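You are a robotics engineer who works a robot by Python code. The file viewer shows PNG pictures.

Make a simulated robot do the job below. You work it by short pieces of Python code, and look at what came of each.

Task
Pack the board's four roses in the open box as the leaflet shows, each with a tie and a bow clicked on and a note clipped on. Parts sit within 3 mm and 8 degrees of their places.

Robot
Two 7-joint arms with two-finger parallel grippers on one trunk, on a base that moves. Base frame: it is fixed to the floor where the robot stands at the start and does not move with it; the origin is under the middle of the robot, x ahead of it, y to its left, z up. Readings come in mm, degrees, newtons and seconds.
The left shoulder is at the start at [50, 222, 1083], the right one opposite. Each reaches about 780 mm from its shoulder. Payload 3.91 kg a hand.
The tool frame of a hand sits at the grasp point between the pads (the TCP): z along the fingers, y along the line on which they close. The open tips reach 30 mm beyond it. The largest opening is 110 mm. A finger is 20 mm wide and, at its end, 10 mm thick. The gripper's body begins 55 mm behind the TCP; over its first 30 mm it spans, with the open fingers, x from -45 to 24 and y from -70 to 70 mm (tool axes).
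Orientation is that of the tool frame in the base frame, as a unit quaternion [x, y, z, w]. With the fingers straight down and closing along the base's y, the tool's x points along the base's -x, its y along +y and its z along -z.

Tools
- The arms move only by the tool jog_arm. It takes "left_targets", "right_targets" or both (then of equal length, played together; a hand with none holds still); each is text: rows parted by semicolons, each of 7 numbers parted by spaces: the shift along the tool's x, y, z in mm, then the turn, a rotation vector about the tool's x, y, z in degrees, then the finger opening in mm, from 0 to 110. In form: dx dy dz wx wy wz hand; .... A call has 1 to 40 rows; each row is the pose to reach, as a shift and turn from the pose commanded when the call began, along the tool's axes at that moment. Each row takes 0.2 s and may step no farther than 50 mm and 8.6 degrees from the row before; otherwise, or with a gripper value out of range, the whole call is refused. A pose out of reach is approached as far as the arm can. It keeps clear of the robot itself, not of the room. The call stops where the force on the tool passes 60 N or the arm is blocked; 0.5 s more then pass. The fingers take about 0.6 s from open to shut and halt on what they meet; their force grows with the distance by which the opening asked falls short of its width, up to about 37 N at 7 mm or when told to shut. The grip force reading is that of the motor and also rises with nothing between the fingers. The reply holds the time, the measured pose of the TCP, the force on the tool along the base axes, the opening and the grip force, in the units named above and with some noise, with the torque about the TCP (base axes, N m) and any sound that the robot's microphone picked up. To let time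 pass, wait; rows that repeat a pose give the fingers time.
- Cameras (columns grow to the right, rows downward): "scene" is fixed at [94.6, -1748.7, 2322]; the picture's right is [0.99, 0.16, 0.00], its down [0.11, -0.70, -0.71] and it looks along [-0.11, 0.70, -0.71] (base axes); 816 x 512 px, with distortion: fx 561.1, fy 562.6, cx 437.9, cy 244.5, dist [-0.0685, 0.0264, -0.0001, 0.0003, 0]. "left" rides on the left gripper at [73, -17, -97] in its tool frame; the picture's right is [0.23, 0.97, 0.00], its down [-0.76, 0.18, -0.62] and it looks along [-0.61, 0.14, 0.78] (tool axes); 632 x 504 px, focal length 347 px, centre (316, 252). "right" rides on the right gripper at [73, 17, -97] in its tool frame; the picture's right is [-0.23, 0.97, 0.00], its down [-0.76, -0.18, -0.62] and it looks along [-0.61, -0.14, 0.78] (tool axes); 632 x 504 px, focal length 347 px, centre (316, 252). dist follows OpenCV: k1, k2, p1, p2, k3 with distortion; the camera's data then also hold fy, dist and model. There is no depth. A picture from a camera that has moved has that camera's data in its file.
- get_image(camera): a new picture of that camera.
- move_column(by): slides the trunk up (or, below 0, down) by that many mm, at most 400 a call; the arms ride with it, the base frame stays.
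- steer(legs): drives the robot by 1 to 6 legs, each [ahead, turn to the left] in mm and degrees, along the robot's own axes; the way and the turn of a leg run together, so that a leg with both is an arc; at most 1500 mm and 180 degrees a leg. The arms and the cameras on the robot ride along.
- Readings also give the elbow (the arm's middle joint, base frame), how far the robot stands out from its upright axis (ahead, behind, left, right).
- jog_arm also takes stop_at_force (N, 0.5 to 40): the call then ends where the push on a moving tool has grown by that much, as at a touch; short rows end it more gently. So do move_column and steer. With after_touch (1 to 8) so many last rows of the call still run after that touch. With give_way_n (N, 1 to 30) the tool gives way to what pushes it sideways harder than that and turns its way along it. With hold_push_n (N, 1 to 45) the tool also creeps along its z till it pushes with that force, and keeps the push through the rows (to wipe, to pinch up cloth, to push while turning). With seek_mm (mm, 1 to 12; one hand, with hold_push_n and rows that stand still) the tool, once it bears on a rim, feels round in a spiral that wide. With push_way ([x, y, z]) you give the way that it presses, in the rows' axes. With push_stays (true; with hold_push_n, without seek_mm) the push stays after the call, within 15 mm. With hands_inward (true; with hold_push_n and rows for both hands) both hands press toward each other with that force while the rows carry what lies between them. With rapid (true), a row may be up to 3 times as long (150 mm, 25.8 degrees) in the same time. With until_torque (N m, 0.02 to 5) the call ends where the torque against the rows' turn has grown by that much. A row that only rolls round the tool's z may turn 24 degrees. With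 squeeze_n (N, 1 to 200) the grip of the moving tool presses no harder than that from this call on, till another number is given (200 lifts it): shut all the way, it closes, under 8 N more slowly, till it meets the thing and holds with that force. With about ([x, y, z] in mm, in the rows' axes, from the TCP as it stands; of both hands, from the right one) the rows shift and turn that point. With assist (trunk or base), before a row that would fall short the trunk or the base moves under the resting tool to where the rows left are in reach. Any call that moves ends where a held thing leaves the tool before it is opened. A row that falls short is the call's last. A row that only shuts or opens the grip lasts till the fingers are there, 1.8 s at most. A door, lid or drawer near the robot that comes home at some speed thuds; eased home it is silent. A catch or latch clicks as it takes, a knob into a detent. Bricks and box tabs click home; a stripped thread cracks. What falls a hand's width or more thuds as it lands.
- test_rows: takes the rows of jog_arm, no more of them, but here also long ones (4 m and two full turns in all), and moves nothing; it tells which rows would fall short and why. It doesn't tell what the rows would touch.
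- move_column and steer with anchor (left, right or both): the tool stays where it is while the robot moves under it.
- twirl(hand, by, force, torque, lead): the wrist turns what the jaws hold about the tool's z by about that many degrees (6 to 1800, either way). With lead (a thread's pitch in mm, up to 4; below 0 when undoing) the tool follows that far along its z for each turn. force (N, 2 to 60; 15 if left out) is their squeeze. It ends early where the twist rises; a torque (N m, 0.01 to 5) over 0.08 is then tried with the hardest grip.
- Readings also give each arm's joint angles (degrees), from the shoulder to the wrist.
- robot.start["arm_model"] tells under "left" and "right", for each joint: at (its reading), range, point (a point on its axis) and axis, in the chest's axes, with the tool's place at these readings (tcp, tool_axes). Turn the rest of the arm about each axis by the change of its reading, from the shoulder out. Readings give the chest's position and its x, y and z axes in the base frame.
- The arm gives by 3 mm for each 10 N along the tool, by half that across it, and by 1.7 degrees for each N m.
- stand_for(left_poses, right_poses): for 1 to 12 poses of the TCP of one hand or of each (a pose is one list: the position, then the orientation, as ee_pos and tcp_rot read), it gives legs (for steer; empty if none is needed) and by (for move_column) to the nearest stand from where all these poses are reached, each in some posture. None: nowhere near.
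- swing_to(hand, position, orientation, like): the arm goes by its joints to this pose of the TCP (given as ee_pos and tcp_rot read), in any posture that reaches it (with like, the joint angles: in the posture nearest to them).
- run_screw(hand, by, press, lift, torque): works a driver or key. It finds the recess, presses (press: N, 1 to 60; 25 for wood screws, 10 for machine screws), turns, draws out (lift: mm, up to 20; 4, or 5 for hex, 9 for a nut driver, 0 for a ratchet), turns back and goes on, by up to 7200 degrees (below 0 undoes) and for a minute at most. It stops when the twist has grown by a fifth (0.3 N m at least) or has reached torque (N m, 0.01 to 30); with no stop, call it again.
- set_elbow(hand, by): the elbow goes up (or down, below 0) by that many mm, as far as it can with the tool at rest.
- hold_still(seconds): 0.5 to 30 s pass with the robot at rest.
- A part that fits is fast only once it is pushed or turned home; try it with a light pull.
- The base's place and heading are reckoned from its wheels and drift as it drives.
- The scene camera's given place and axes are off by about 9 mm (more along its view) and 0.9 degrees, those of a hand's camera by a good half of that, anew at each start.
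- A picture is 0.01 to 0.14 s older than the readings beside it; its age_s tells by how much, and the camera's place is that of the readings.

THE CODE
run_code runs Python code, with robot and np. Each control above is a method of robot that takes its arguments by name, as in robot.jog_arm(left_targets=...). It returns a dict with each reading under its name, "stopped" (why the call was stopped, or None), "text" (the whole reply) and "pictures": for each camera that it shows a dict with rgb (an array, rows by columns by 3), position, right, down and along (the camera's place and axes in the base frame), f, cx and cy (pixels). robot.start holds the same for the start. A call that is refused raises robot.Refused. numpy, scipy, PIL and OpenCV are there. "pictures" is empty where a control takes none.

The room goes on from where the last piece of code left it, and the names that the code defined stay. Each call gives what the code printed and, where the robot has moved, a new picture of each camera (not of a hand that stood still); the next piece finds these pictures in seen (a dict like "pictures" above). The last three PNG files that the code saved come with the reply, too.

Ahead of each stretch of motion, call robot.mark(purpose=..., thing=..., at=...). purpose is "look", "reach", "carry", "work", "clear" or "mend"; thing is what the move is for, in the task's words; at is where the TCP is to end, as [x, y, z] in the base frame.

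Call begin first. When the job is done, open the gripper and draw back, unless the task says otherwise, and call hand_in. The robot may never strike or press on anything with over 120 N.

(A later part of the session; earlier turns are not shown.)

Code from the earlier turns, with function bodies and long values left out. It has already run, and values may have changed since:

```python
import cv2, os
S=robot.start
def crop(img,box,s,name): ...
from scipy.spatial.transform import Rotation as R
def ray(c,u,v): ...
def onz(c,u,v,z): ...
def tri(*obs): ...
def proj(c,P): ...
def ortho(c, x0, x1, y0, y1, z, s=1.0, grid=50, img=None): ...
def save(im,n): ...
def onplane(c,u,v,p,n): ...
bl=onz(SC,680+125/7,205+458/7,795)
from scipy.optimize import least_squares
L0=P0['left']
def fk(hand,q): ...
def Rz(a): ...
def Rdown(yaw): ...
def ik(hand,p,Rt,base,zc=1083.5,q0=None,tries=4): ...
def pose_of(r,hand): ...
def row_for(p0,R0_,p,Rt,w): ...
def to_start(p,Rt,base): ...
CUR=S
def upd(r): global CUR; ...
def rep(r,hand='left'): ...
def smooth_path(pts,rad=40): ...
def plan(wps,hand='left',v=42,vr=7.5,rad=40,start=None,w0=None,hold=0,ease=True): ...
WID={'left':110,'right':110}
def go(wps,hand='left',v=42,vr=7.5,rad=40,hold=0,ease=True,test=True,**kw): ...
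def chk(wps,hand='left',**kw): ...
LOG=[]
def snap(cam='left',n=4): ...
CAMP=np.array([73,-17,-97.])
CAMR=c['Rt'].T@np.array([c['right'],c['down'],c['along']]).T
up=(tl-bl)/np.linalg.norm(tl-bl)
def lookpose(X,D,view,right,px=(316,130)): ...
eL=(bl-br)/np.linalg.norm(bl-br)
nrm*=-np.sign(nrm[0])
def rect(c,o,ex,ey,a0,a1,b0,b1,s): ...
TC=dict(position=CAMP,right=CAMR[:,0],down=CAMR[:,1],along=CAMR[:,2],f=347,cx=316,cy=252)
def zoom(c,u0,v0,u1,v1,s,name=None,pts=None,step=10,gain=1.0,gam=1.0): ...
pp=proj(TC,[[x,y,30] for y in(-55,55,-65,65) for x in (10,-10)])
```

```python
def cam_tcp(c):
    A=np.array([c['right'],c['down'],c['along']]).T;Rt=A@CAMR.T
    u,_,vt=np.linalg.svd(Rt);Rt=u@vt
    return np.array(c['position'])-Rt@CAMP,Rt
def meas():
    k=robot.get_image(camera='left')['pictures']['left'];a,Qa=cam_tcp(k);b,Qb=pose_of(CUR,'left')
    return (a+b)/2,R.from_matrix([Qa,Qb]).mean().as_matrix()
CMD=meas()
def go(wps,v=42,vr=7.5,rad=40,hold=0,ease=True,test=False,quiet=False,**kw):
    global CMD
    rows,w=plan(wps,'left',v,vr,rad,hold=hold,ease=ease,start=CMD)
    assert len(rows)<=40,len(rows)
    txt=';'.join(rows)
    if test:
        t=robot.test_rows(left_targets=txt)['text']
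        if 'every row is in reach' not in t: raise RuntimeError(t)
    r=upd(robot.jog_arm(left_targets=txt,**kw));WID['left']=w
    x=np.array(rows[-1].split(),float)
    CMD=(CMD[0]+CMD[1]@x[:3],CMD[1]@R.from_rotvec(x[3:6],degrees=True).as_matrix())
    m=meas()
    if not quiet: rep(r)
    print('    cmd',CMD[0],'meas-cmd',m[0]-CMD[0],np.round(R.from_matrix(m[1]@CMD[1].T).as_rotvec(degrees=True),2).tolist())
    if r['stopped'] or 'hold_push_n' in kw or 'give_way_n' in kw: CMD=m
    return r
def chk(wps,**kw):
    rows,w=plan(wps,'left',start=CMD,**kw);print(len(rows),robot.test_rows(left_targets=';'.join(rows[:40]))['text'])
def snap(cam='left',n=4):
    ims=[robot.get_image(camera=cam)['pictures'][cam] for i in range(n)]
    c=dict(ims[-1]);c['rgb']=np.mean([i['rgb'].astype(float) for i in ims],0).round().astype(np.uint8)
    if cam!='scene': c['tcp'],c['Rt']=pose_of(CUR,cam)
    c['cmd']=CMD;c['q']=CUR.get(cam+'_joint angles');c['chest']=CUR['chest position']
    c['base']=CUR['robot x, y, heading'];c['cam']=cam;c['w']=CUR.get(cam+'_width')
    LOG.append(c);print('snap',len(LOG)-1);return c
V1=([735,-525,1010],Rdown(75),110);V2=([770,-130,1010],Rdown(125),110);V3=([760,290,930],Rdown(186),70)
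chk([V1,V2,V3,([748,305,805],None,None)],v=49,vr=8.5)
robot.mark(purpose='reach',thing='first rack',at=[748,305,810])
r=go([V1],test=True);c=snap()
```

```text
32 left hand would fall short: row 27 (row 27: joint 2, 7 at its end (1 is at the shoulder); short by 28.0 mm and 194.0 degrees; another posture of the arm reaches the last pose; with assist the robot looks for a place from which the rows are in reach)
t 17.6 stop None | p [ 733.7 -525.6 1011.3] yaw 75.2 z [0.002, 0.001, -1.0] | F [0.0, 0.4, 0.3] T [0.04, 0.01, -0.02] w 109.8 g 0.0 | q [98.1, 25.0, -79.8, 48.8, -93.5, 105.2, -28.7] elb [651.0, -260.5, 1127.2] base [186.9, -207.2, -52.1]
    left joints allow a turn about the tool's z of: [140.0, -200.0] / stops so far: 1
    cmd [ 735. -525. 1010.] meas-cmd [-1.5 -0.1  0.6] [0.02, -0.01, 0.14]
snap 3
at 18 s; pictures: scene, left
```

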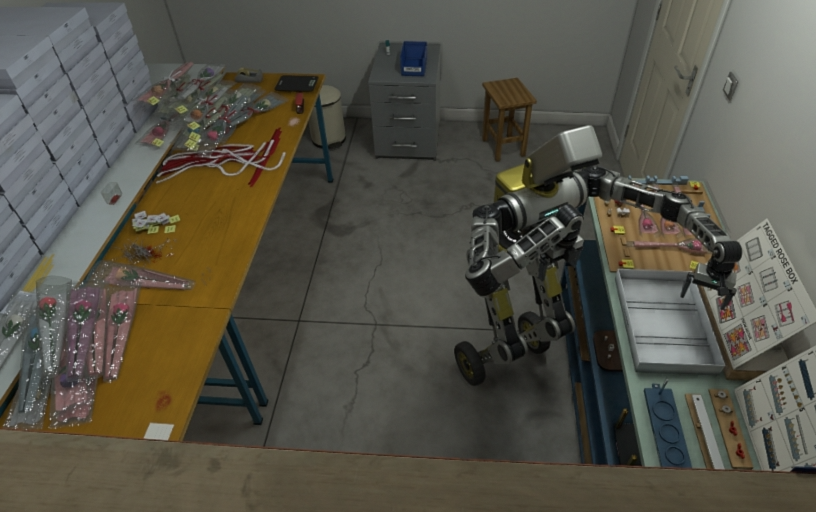

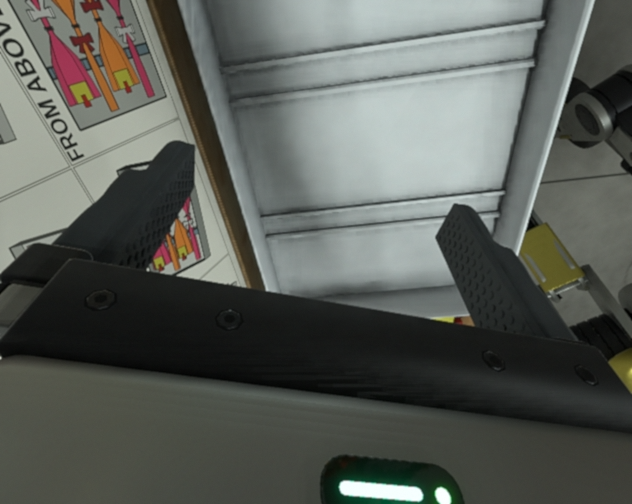

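```python
save(np.vstack([np.hstack([zoom(LOG[3],205,50,285,120,8),zoom(LOG[3],490,10,570,80,8)]),np.hstack([zoom(LOG[3],240,195,320,255,8),zoom(LOG[3],460,175,540,235,8)])]),'a.png')
V2=([775,-90,1010],Rdown(120),110)
chk([V2,V3,([748,305,805],None,None)],v=49,vr=8.5)
r=go([V2],test=True);c=snap()
```

```text
22 every row is in reach
t 20.6 stop None | p [ 774.7  -90.2 1008.3] yaw 119.6 z [-0.001, -0.006, -1.0] | F [-0.3, -0.1, 0.3] T [-0.02, 0.0, -0.02] w 109.8 g 0.0 | q [99.0, 102.2, -74.5, 102.2, -86.3, 114.1, -7.6] elb [600.8, 104.5, 1079.4] base [186.9, -207.2, -52.1]
    left joints allow a turn about the tool's z of: [160.0, -180.0] / stops so far: 1
    cmd [ 775.  -90. 1010.] meas-cmd [-0.5 -0.3 -1. ] [-0.32, 0.04, -0.34]
snap 4
at 21 s; pictures: scene, left, a.png
```

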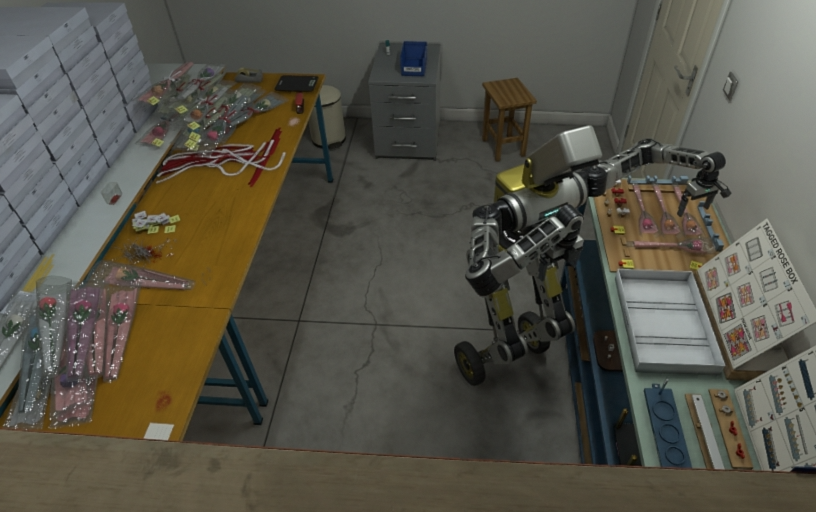

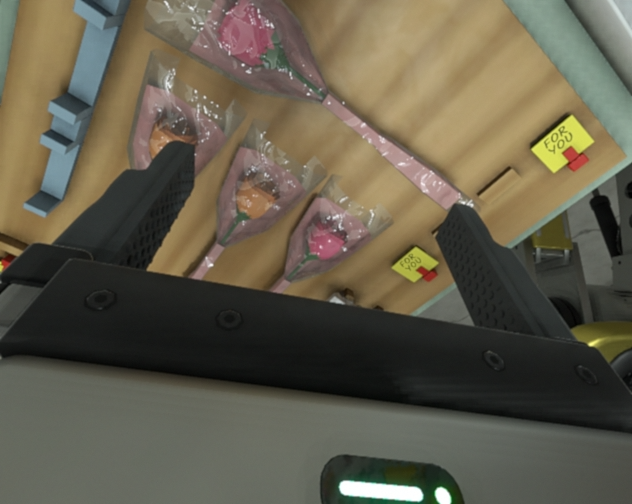

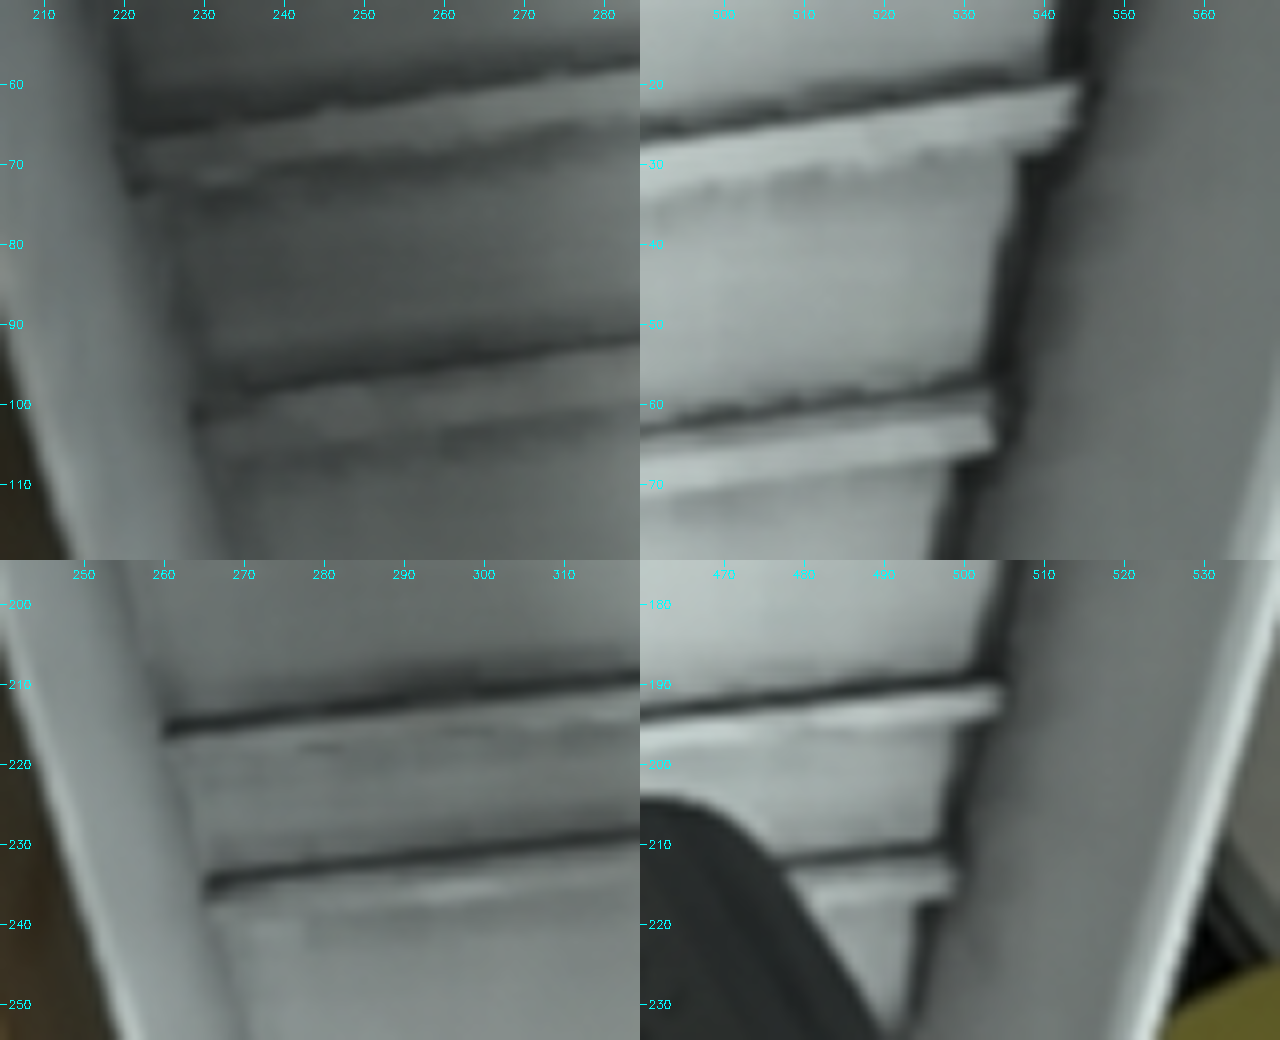

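```python
V3a=([790,190,975],Rdown(150),110)
r=go([V3a],test=True);c=snap()
save(zoom(c,0,0,632,340,2,step=50),'a.png')
save(zoom(LOG[4],0,0,420,300,3,step=20),'b.png')
```

```text
t 22.9 stop None | p [788.6 189.1 974. ] yaw 150.0 z [-0.002, -0.008, -1.0] | F [-0.5, -0.5, -0.4] T [0.0, 0.05, 0.03] w 109.8 g 0.0 | q [75.1, 125.0, -74.1, 69.9, -82.9, 96.4, -31.3] elb [502.1, 162.6, 1129.7] base [186.8, -207.2, -52.1]
    left joints allow a turn about the tool's z of: [140.0, -200.0] / stops so far: 1
    cmd [790. 190. 975.] meas-cmd [-1.5 -0.1 -1.6] [-0.44, 0.13, 0.05]
snap 5
at 23 s; pictures: scene, left, a.png, b.png
```

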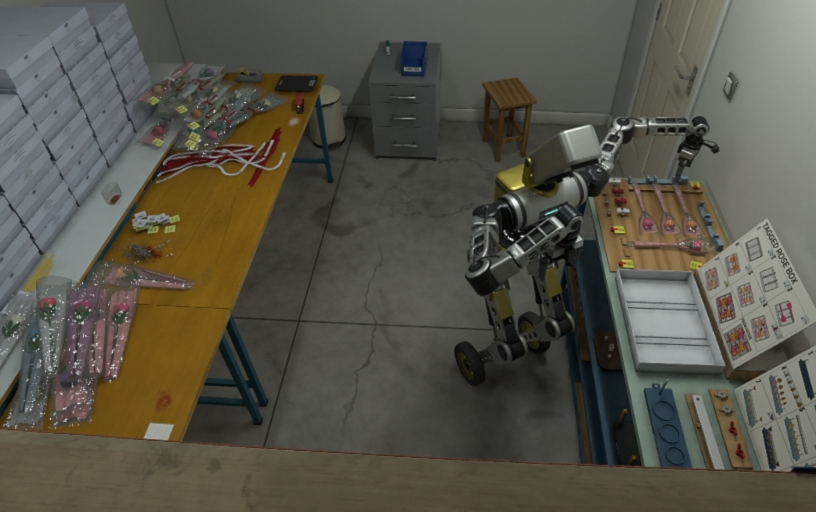

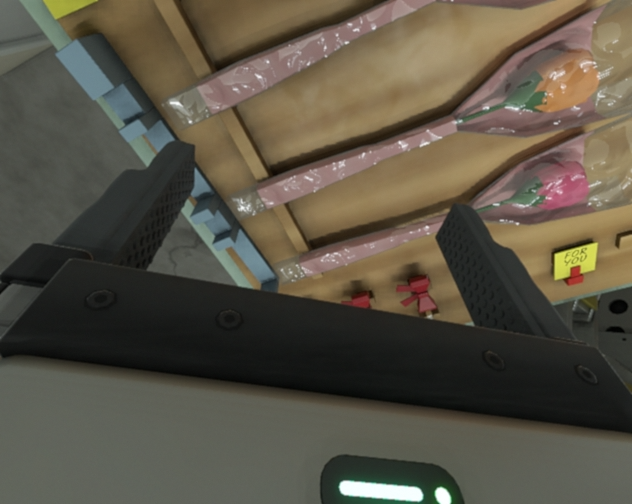

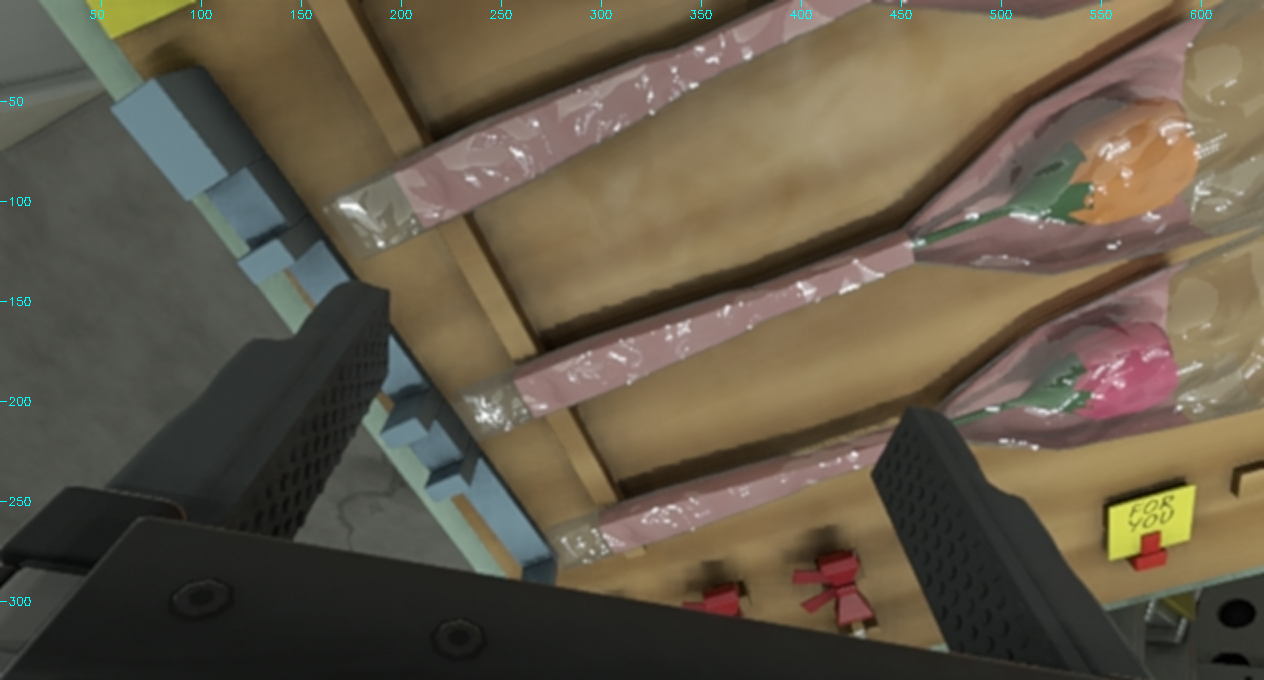

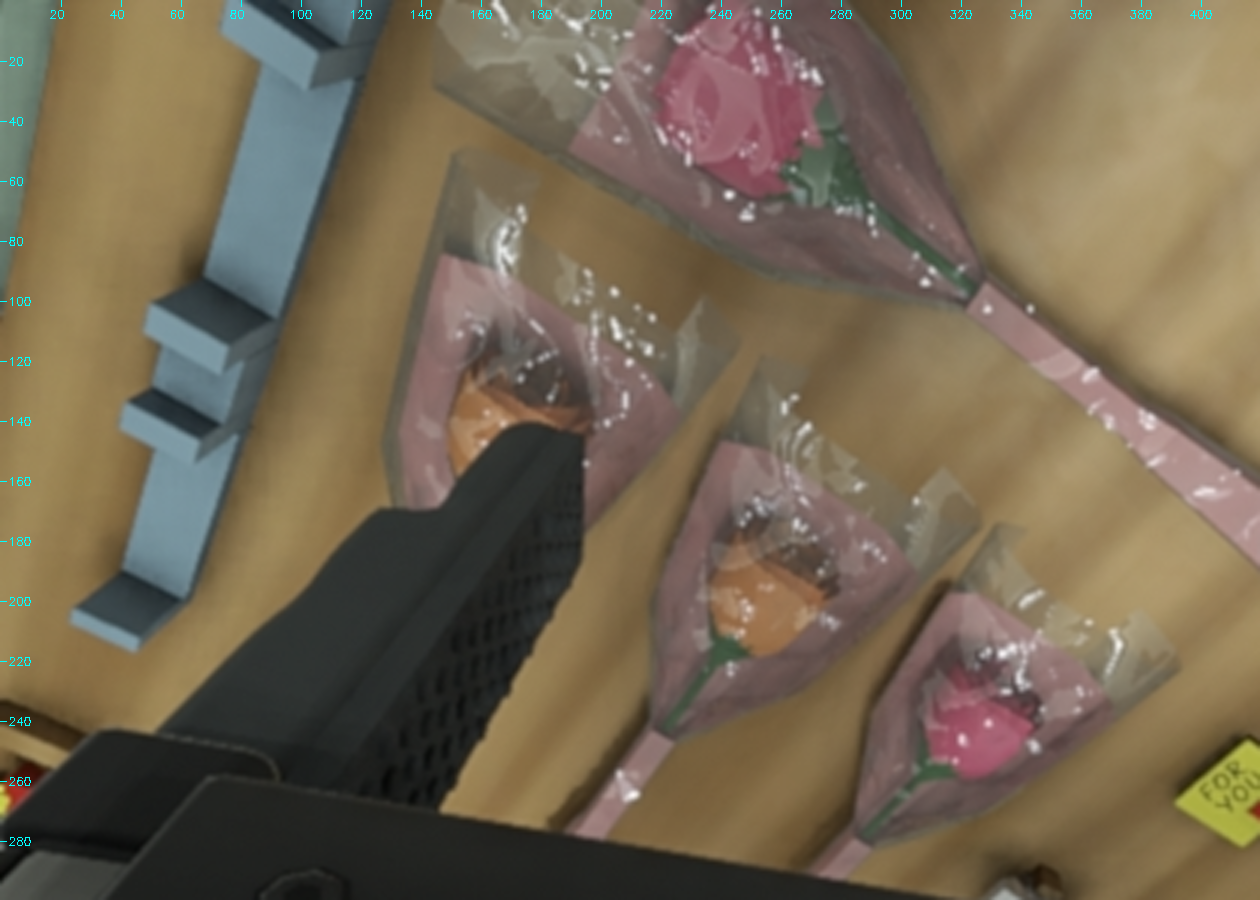

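```python
c=LOG[5]
for u,v in [(55,53),(77,38),(93,100),(112,88),(261,282),(277,278)]: print(onz(c,u,v,810))
for u,v in [(170,112),(235,205),(280,272)]: print('tail',onz(c,u,v,795))
V3=([775,288,895],Rdown(186),50)
r=go([V3],test=True);c=snap()
save(zoom(c,100,0,500,330,3,step=20),'a.png')
```

```text
[870.9 343.1 810. ]
[873.8 323.5 810. ]
[839.2 339.  810. ]
[842.  321.2 810. ]
[640.  293.5 810. ]
[640.4 275.8 810. ]
tail [813.6 298.5 795. ]
tail [724.  286.2 795. ]
tail [634.9 275.8 795. ]
t 24.7 stop None | p [772.6 287.  894.2] yaw -174.3 z [-0.002, -0.002, -1.0] | F [-0.3, -0.1, -0.8] T [-0.01, 0.0, -0.02] w 50.1 g 0.0 | q [82.2, 122.4, -92.1, 48.8, -81.1, 86.3, -16.0] elb [516.1, 162.1, 1101.4] base [186.9, -207.2, -52.1]
    left joints allow a turn about the tool's z of: [150.0, -190.0] / stops so far: 1
    cmd [775. 288. 895.] meas-cmd [-1.6 -0.2 -1.5] [-0.15, 0.06, -0.21]
snap 6
at 25 s; pictures: scene, left, a.png
```

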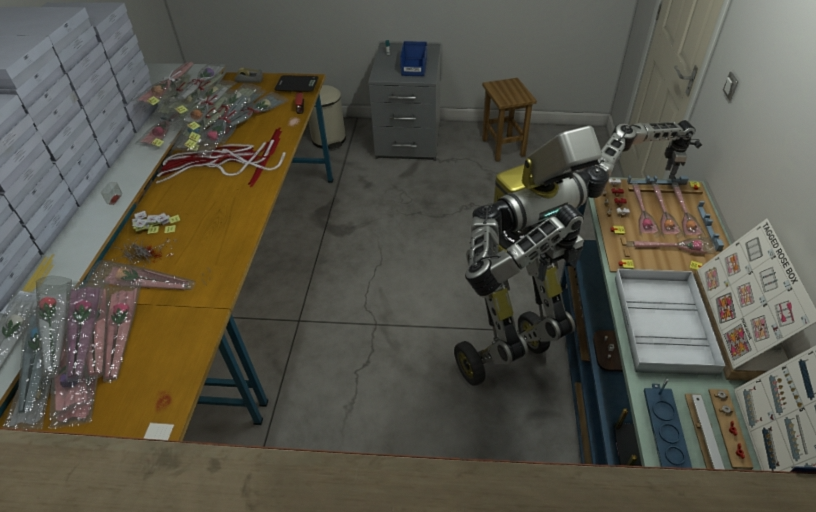

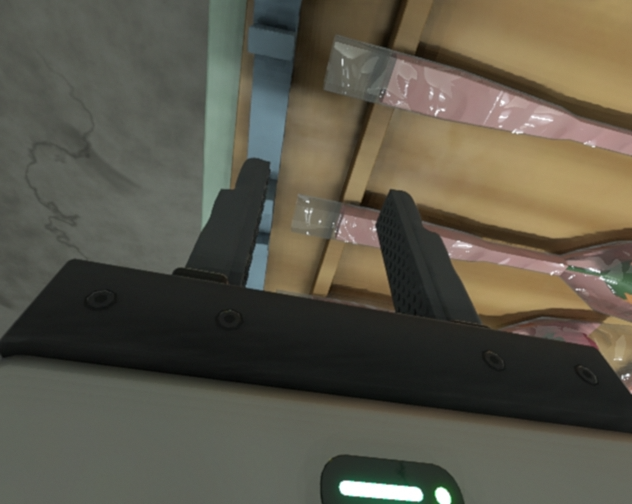

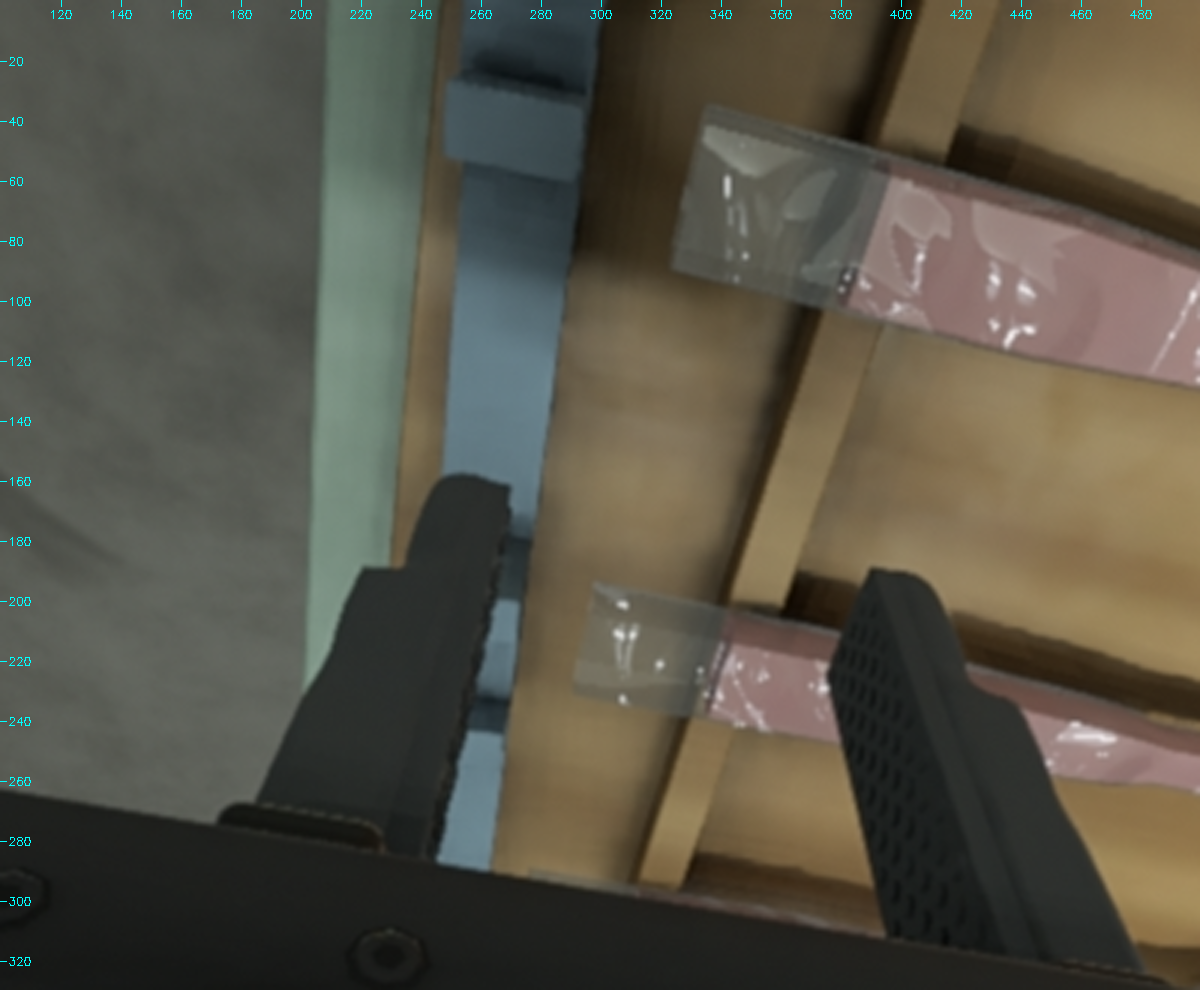

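```python
def tiles(lst,name,ncol=3,sz=50,s=8,gam=.8,pts=None):
    ts=[]
    for it in lst:
        c,u,v=it[:3];cc=LOG[c] if isinstance(c,int) else c
        H,W=cc['rgb'].shape[:2]
        u0=int(np.clip(u-sz//2,0,W-sz));v0=int(np.clip(v-sz//2,0,H-sz))
        t=zoom(cc,u0,v0,u0+sz,v0+sz,s,gam=gam,pts=it[3] if len(it)>3 else None)
        cv2.putText(t,'#%s'%(c if isinstance(c,int) else '-'),(sz*s-40,sz*s-8),0,0.6,(255,255,0),2);t[:,-2:]=255;t[-2:]=255;ts.append(t)
    while len(ts)%ncol: ts.append(np.zeros_like(ts[0]))
    save(np.vstack([np.hstack(ts[i:i+ncol]) for i in range(0,len(ts),ncol)]),name)
tiles([(4,415,263),(5,575,262),(4,562,145),(5,135,130),(6,270,42),(6,262,175),(6,385,208),(5,215,225)],'a.png',ncol=4,sz=64,s=6)
tiles([(4,222,245),(5,457,122),(6,565,268),(5,260,195),(6,338,225),(5,205,98),(6,390,80),(4,288,280)],'b.png',ncol=4,sz=64,s=6)
save(np.hstack([zoom(LOG[0],380,70,450,130,7),zoom(LOG[0],270,180,340,240,7),zoom(LOG[0],500,210,570,270,7)]),'c.png')
```

```text
at 25 s; pictures: a.png, b.png, c.png
```

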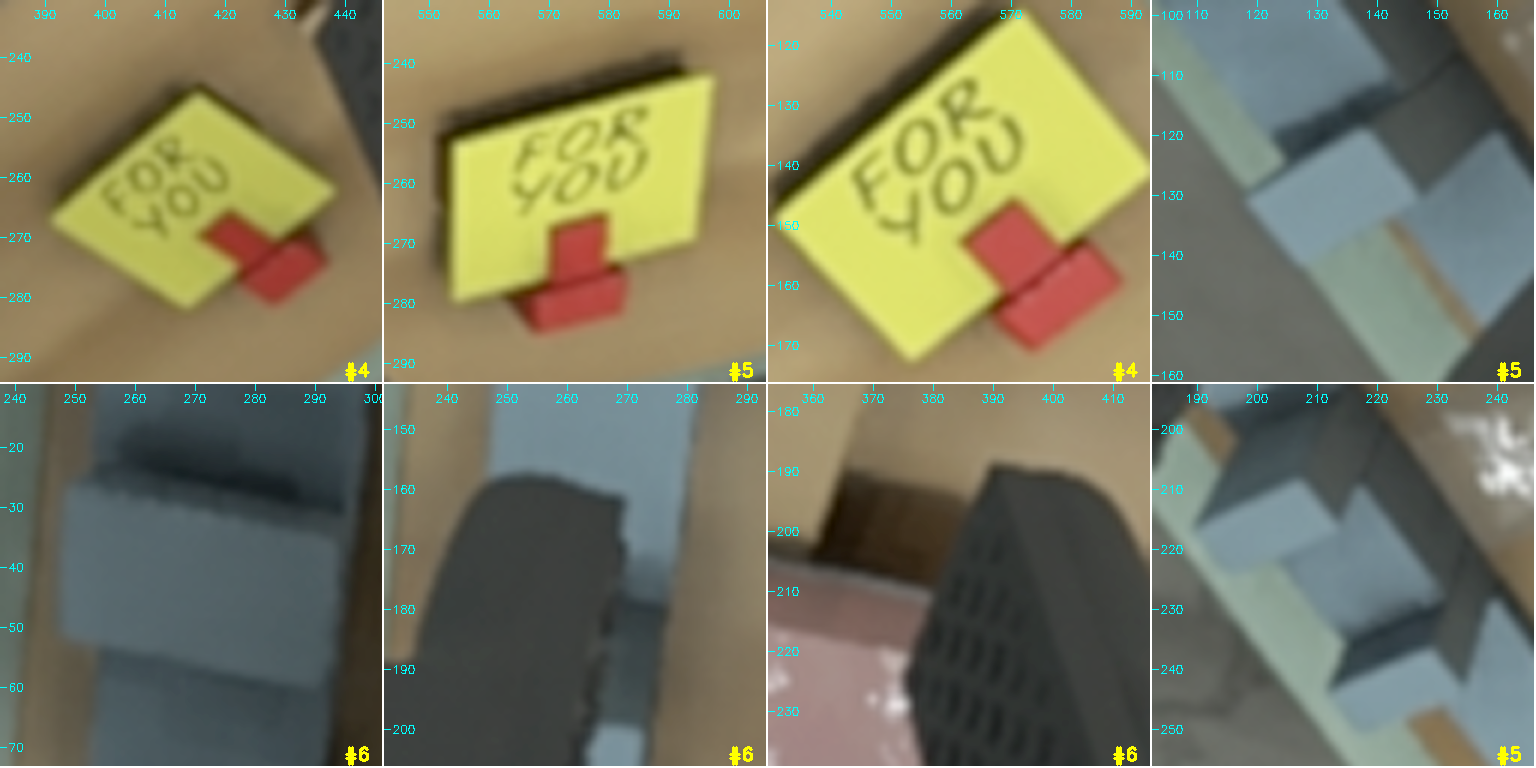

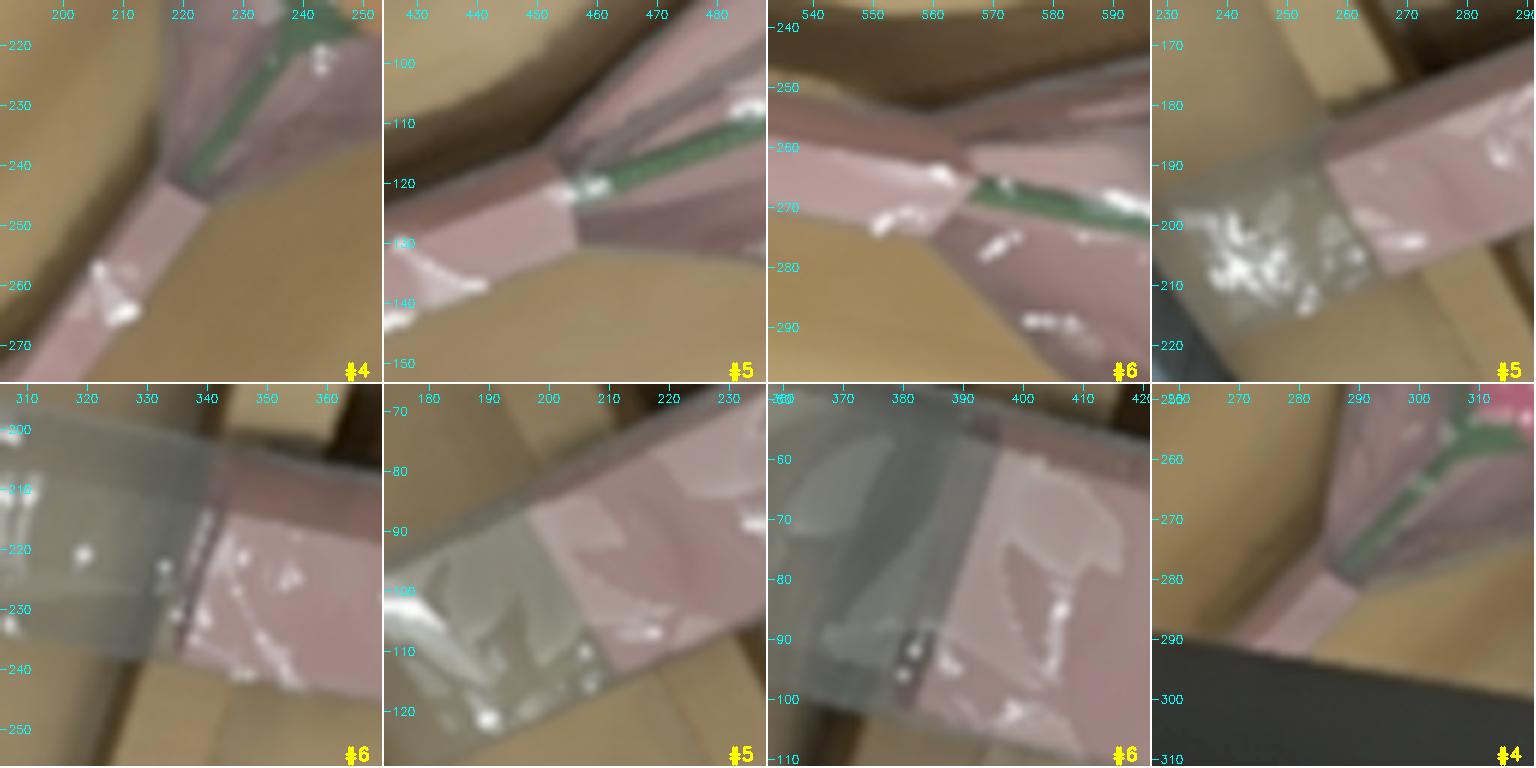

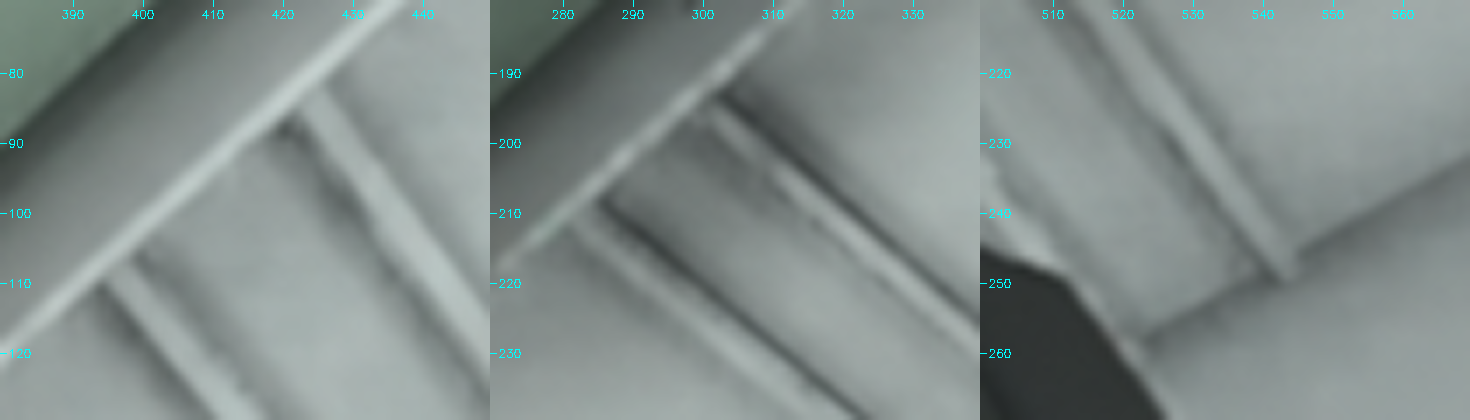

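```python
def mos(lst,ncol,sz,s):
    def f(X,Y):
        i=int(Y//(sz*s))*ncol+int(X//(sz*s));c,u,v=lst[i][:3];cc=LOG[c] if isinstance(c,int) else c;H,W=cc['rgb'].shape[:2]
        u0=int(np.clip(u-sz//2,0,W-sz));v0=int(np.clip(v-sz//2,0,H-sz))
        return (c,u0+(X%(sz*s))/s-.5,v0+(Y%(sz*s))/s-.5)
    return f
A_=mos([(4,415,263),(5,575,262),(4,562,145),(5,135,130),(6,270,42),(6,262,175),(6,385,208),(5,215,225)],4,64,6)
B_=mos([(4,222,245),(5,457,122),(6,565,268),(5,260,195),(6,338,225),(5,205,98),(6,390,80),(4,288,280)],4,64,6)
TR={}
TR['nA0']=[A_(49,218),A_(451,143)];TR['nA1']=[A_(198,91),A_(715,73)];TR['nA2']=[A_(337,190),A_(697,240)];TR['nA3']=[A_(187,309),A_(452,302)]
TR['p0']=[A_(1246,203),A_(66,487)];TR['p1']=[A_(1366,127),A_(338,540)];TR['p2']=[A_(1420,196),A_(322,689)];TR['p3']=[A_(1302,268),A_(58,635)]
TR['nk2']=[B_(208,208),B_(578,250),B_(934,240)]
TR['e2a']=[B_(1326,165),B_(224,510)];TR['e2b']=[B_(1388,278),B_(186,655)];TR['e3a']=[B_(528,508),B_(1002,450)];TR['e3b']=[B_(615,672),B_(917,708)]
FING=[((10,-54.9,30),(194,144.3)),((-10,-54.9,30),(193.6,187.5)),((10,54.9,30),(453.8,202.7)),((-10,54.9,30),(435,236.5)),((10,-25.05,30),A_(626,498)[1:]),((10,25.05,30),A_(993,463)[1:]),((-10,25.05,30),A_(903,672)[1:])]
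def tcp_of(c):
    a,Qa=cam_tcp(c);return (a+c['tcp'])/2,Qa
def handmask(c):
    m=np.ones(c['rgb'].shape[:2],np.uint8)*255
    cv2.fillPoly(m,[np.array([[0,235],[60,235],[125,160],[165,133],[202,138],[200,195],[165,268],[455,310],[428,238],[450,196],[480,200],[530,248],[570,305],[632,335],[632,504],[0,504]])],0);return m
# leaflet matches
def leafmatch(i,j):
    s=2.;a0,a1,b0,b1=0,440,0,300
    gi=[cv2.cvtColor(rect(LOG[k],bl,-eL,up,a0,a1,b0,b1,s),cv2.COLOR_RGB2GRAY).astype(np.float32) for k in(i,j)]
    mi=[rect(dict(LOG[k],rgb=handmask(LOG[k])),bl,-eL,up,a0,a1,b0,b1,s)>200 for k in(i,j)]
    m=cv2.erode((mi[0]&mi[1]).astype(np.uint8),np.ones((45,45),np.uint8))
    g=[cv2.GaussianBlur(x,(0,0),1.5) for x in gi];out=[]
    pts=cv2.goodFeaturesToTrack(g[0],14,0.1,30,mask=m,blockSize=9)
    if pts is None:return out
    for x,y in pts.reshape(-1,2).astype(int):
        h=14;w=36
        if min(x,y)<w or x+w>=g[0].shape[1] or y+w>=g[0].shape[0]:continue
        res=cv2.matchTemplate(g[1][y-w:y+w+1,x-w:x+w+1],g[0][y-h:y+h+1,x-h:x+h+1],cv2.TM_CCOEFF_NORMED)
        _,mx,_,(px,py)=cv2.minMaxLoc(res)
        if mx<.88 or min(px,py)==0 or max(px,py)==res.shape[0]-1:continue
        dx=.5*(res[py,px-1]-res[py,px+1])/(res[py,px-1]-2*mx+res[py,px+1]);dy=.5*(res[py-1,px]-res[py+1,px])/(res[py-1,px]-2*mx+res[py+1,px])
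        x2=x-(w-h)+px+dx;y2=y-(w-h)+py+dy
        W=lambda x,y: bl-eL*(a0+x/s)+up*(b1-y/s)
        out.append([(i,*proj(LOG[i],W(x,y))[0]),(j,*proj(LOG[j],W(x2,y2))[0])])
    return out
for i,j in [(1,2),(3,2),(3,1),(0,1)]:
    o=leafmatch(i,j);print(i,j,len(o))
    for k,t in enumerate(o):TR['L%d%d_%d'%(i,j,k)]=t
def mkcam(p,Q,mount):
    Rc=Q@CAMR@R.from_rotvec(mount[3:6],degrees=True).as_matrix()
    return dict(position=p+Q@(CAMP+mount[:3]),right=Rc[:,0],down=Rc[:,1],along=Rc[:,2],f=347*(1+mount[6]/100),cx=315.5,cy=251.5)
def BA(TR,FING,sp=.6,sr=.08,verbose=True):
    views=sorted({o[0] for t in TR.values() for o in t});vi={v:i for i,v in enumerate(views)};names=list(TR)
    base={v:tcp_of(LOG[v]) for v in views}
    X0=np.array([tri(*[(LOG[v],u,w) for v,u,w in TR[n]])[0] for n in names])
    nv=len(views)
    def un(x): return x[:7],x[7:9],x[9:9+6*nv].reshape(nv,6),x[9+6*nv:].reshape(-1,3)
    def f(x):
        m,fg,dv,X=un(x);res=[]
        cams={v:mkcam(base[v][0]+dv[vi[v],:3],R.from_rotvec(dv[vi[v],3:],degrees=True).as_matrix()@base[v][1],m) for v in views}
        for n,Xn in zip(names,X):
            for v,u,w in TR[n]: res+=list((proj(cams[v],Xn)[0]-[u,w])/.5)
        tc=mkcam(np.zeros(3),np.eye(3),m)
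        for P,uv in FING: res+=list((proj(tc,[P[0]*(1+fg[0]/10),P[1],P[2]+fg[1]])[0]-uv)/.5)
        res+=list(m[:3]/4)+list(m[3:6]/.5)+[m[6]/.3]+list(fg/[.7,1.])+list((dv/([sp]*3+[sr]*3)).ravel())
        return np.array(res)
    s=least_squares(f,np.r_[np.zeros(9+6*nv),X0.ravel()],loss='soft_l1',f_scale=2)
    m,fg,dv,X=un(s.x);cov=np.linalg.pinv(s.jac.T@s.jac)
    if verbose:
        print('mount',np.round(m,2).tolist(),'sd',np.round(np.sqrt(np.diag(cov))[:7],2).tolist(),'finger',np.round(fg,2).tolist(),'rms',np.sqrt(np.mean(s.fun**2)))
        for v in views: print(v,np.round(dv[vi[v]],2).tolist())
    return m,dict(zip(names,X)),{v:dv[vi[v]] for v in views},s
MOUNT,PTS,DV,s_=BA(TR,FING)
for n in PTS:
    if n[0]!='L':print(n,PTS[n])
Lp=np.array([PTS[n] for n in PTS if n[0]=='L']);u_,sv,vt=np.linalg.svd(Lp-Lp.mean(0));print(np.round((Lp-Lp.mean(0))@vt[2],1))
tc=mkcam(np.zeros(3),np.eye(3),MOUNT);print([np.round(proj(tc,P)[0]-uv,1) for P,uv in FING])
```

```text
1 2 5
3 2 1
3 1 0
0 1 0
mount [-5.68, -6.5, -1.61, 0.9, 1.25, 0.13, -0.1] sd [1.03, 0.78, 1.74, 0.38, 0.31, 0.14, 0.3] finger [-0.75, 2.21] rms 1.4811064718946623
1 [0.27, 0.03, 0.16, -0.0, -0.02, 0.01]
2 [0.25, 4.54, 0.47, 0.04, -0.02, 0.02]
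3 [-0.57, -8.0, -0.68, -0.07, 0.06, -0.07]
4 [-0.31, 0.27, 0.57, 0.03, 0.05, -0.01]
5 [0.32, -0.44, -0.08, 0.01, -0.05, 0.02]
6 [-0.01, 0.15, -0.47, 0.02, -0.0, 0.01]
nA0 [572.4  -8.1 791.3]
nA1 [577.9 -48.3 793.6]
nA2 [538.2 -52.4 794.3]
nA3 [533.  -12.4 792.6]
p0 [814.2 338.1 805.7]
p1 [818.  317.9 807. ]
p2 [808.4 316.1 807.6]
p3 [804.6 336.5 805.6]
nk2 [740.4  90.6 806.3]
e2a [735.  258.9 800.7]
e2b [716.7 256.3 802.7]
e3a [825.1 268.2 802.1]
e3b [805.3 266.3 803.8]
[-1.  10.6  3.2 -5.6 -9.9  2.7]
[array([-1.6,  0.8]), array([-2.6,  4. ]), array([2.8, 0.7]), array([0.8, 3.9]), array([1.1, 0.9]), array([1.1, 0.3]), array([-0.3,  4.7])]
at 25 s; pictures: none, as the robot has not moved
```

```python
save(np.vstack([np.hstack([rect(LOG[k],bl,-eL,up,0,450,-20,200,1.7) for k in ks]) for ks in ((0,1),(2,3))]),'a.png')
```

```text
at 25 s; pictures: a.png
```

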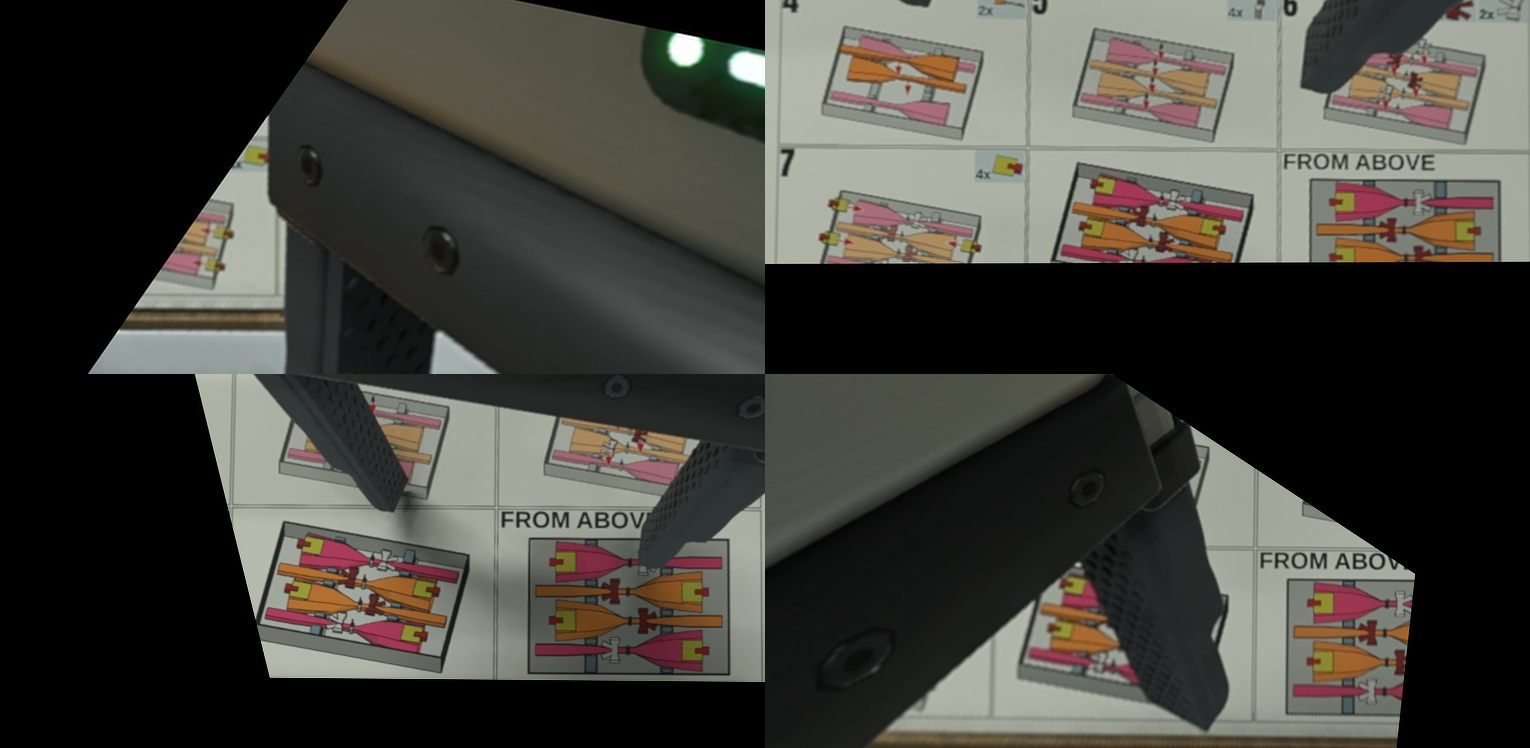

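```python
def lp(k,x,y): return (LOG[k],*proj(LOG[k],bl-eL*(x/1.7)+up*(200-y/1.7))[0])
pl=[tri(lp(1,545,180),lp(2,528,164),lp(3,522,205)),tri(lp(2,527,299),lp(3,520,340)),tri(lp(1,735,181),lp(2,730,165)),tri(lp(1,312,163),lp(2,284,148))]
print(pl,[round((p[0]-bl)@nrm,1) for p in pl])
bl_old=bl.copy();bl=bl+nrm*np.mean([(p[0]-bl)@nrm for p in pl[:2]])
TR={k:v for k,v in TR.items() if k[0]!='L'}
for i,j in [(1,2),(3,2),(3,1),(0,1)]:
    o=leafmatch(i,j);print(i,j,len(o))
    for k,t in enumerate(o):TR['L%d%d_%d'%(i,j,k)]=t
def BA(TR,FING,sp=.6,sr=.08,verbose=True,flat=()):
    views=sorted({o[0] for t in TR.values() for o in t});vi={v:i for i,v in enumerate(views)};names=list(TR)
    base={v:tcp_of(LOG[v]) for v in views}
    X0=np.array([tri(*[(LOG[v],u,w) for v,u,w in TR[n]])[0] for n in names])
    nv=len(views);Li=[i for i,n in enumerate(names) if n[0]=='L']
    def un(x): return x[:7],x[7:10],x[10:10+6*nv].reshape(nv,6),x[10+6*nv:].reshape(-1,3)
    def f(x):
        m,fg,dv,X=un(x);res=[]
        cams={v:mkcam(base[v][0]+dv[vi[v],:3],R.from_rotvec(dv[vi[v],3:],degrees=True).as_matrix()@base[v][1],m) for v in views}
        for n,Xn in zip(names,X):
            for v,u,w in TR[n]: res+=list((proj(cams[v],Xn)[0]-[u,w])/(.3 if n[0]=='L' else .6))
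        tc=mkcam(np.zeros(3),np.eye(3),m)
        for P,uv in FING: res+=list((proj(tc,[P[0]*(1+fg[0]/10),P[1]+np.sign(P[1])*fg[2],P[2]+fg[1]])[0]-uv)/.7)
        res+=list(m[:3]/4)+list(m[3:6]/.5)+[m[6]/.3]+list(fg/[1.5,1.,.5])+list((dv/([sp]*3+[sr]*3)).ravel())
        if len(Li)>3:
            Y=X[Li]-X[Li].mean(0);n_=np.linalg.svd(Y)[2][2];res+=list(Y@(n_*np.sign(n_[2]))/.2)
        for g in flat:
            z=np.array([X[names.index(n)][2] for n in g]);res+=list((z-z.mean())/.2)
        return np.array(res)
    s=least_squares(f,np.r_[np.zeros(10+6*nv),X0.ravel()],loss='soft_l1',f_scale=2)
    m,fg,dv,X=un(s.x);cov=np.linalg.pinv(s.jac.T@s.jac)
    if verbose:
        print('mount',np.round(m,2).tolist(),'sd',np.round(np.sqrt(np.diag(cov))[:7],2).tolist(),'finger',np.round(fg,2).tolist(),'rms',np.sqrt(np.mean(s.fun**2)))
        for v in views: print(v,np.round(dv[vi[v]],2).tolist())
        tc=mkcam(np.zeros(3),np.eye(3),m);print([np.round(proj(tc,[P[0]*(1+fg[0]/10),P[1]+np.sign(P[1])*fg[2],P[2]+fg[1]])[0]-uv,1) for P,uv in FING])
    return m,dict(zip(names,X)),{v:dv[vi[v]] for v in views},s
FLAT=[['nA0','nA1','nA2','nA3'],['p0','p1','p2','p3']]
MOUNT,PTS,DV,s_=BA(TR,FING,flat=FLAT)
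for n in PTS:
    if n[0]!='L':print(n,PTS[n])
m2=BA(TR,[],flat=FLAT);m3=BA({k:TR[k] for k in ('p0',)},FING)
```

```text
[(array([ 879.6, -525.9,  897.9]), [2.5, 3.0, 5.4]), (array([ 841.1, -531.2,  847.2]), [4.7, 4.7]), (array([ 887.3, -620.1,  901.2]), [0.0, 0.0]), (array([ 874.8, -401.5,  904.8]), [0.5, 0.5])] [np.float64(33.2), np.float64(42.7), np.float64(36.8), np.float64(29.1)]
1 2 14
3 2 8
3 1 6
0 1 0
mount [-2.05, -4.12, -6.01, 0.19, 0.17, -0.44, -0.05] sd [0.61, 0.53, 0.99, 0.16, 0.18, 0.11, 0.28] finger [-0.56, -0.44, 0.74] rms 0.3344624358925576
1 [-0.12, 0.19, 0.05, -0.02, -0.0, 0.05]
2 [-0.36, -0.45, 0.08, 0.03, 0.02, -0.07]
3 [0.5, 0.24, -0.13, -0.0, -0.02, 0.03]
4 [-0.41, 0.04, 0.27, 0.01, 0.04, 0.01]
5 [0.22, -0.04, -0.36, 0.01, -0.03, -0.0]
6 [0.18, -0.0, 0.08, 0.0, -0.0, 0.03]
[array([0.5, 0.2]), array([-0.1, -0.9]), array([0.1, 0.1]), array([-0.1,  0.2]), array([ 0. , -0.1]), array([-0.2, -0.3]), array([-0.1,  0.7])]
nA0 [573.1  -2.9 794.4]
nA1 [577.3 -43.5 794.5]
nA2 [536.9 -47.8 794.5]
nA3 [532.5  -7.4 794.5]
p0 [815.9 338.1 818.8]
p1 [819.4 318.6 818.8]
p2 [810.  317.  818.8]
p3 [806.7 336.6 818.8]
nk2 [741.8  95.2 812.6]
e2a [737.3 261.3 810.7]
e2b [719.2 258.7 812.6]
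e3a [825.9 270.2 811.4]
e3b [806.5 268.4 813.2]
mount [-1.59, -5.45, -4.32, 0.34, 0.34, -0.65, -0.04] sd [1.28, 1.72, 3.18, 0.2, 0.22, 0.19, 0.28] finger [0.0, 0.0, 0.0] rms 0.2903422173734075
1 [-0.05, 0.31, 0.04, -0.02, -0.0, 0.06]
2 [-0.18, -0.4, 0.17, 0.03, 0.01, -0.06]
3 [0.23, 0.08, -0.22, -0.0, -0.0, 0.01]
4 [-0.17, 0.01, 0.16, 0.0, 0.02, 0.0]
5 [0.01, 0.0, -0.2, 0.01, -0.02, -0.01]
6 [0.16, -0.01, 0.04, 0.0, -0.0, 0.02]
[]
mount [-1.97, -3.59, -4.35, 0.03, -0.03, -0.32, -0.06] sd [1.13, 1.01, 1.45, 0.4, 0.37, 0.17, 0.3] finger [-0.58, 0.24, 0.48] rms 0.4479248971078343
5 [0.19, 0.01, -0.03, -0.0, -0.01, -0.01]
6 [-0.19, -0.01, 0.03, 0.0, 0.0, 0.0]
[array([0.2, 0.6]), array([-0.2, -0.5]), array([ 0.5, -0.2]), array([ 0.2, -0. ]), array([0.1, 0.2]), array([-0.4, -0.5]), array([-0.3,  0.6])]
at 25 s; pictures: none, as the robot has not moved
```

```python
def cal(i):
    c=LOG[i];p,Q=tcp_of(c)
    if i in DV: p=p+DV[i][:3];Q=R.from_rotvec(DV[i][3:],degrees=True).as_matrix()@Q
    k=mkcam(p,Q,MOUNT);k['rgb']=c['rgb'];k['tcp']=p;k['Rt']=Q;return k
def tcam(i):
    k=mkcam(np.zeros(3),np.eye(3),MOUNT);k['rgb']=LOG[i]['rgb'];return k
def tr(*obs): return tri(*[(cal(i),u,v) for i,u,v in obs])
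Lp=np.array([PTS[n] for n in PTS if n[0]=='L']);n_=np.linalg.svd(Lp-Lp.mean(0))[2][2];n_*=np.sign(n_[2]);LEAF=(Lp.mean(0),n_);print(LEAF[0],np.round(n_,3).tolist())
p2_,Q2_=tcp_of(LOG[2]);print('finger clearance at look 2',[round((p2_+Q2_@[x,y,30]-LEAF[0])@n_,1) for x in(-10,10) for y in (-65,65)])
save(zoom(LOG[5],40,20,300,300,4,step=20,gam=.8),'a.png')
save(zoom(LOG[4],10,0,150,230,5,step=20,gam=.8),'b.png')
```

```text
[ 873.7 -520.   892.9] [-0.861, -0.089, 0.501]
finger clearance at look 2 [np.float64(19.9), np.float64(5.7), np.float64(26.9), np.float64(12.7)]
at 25 s; pictures: a.png, b.png
```

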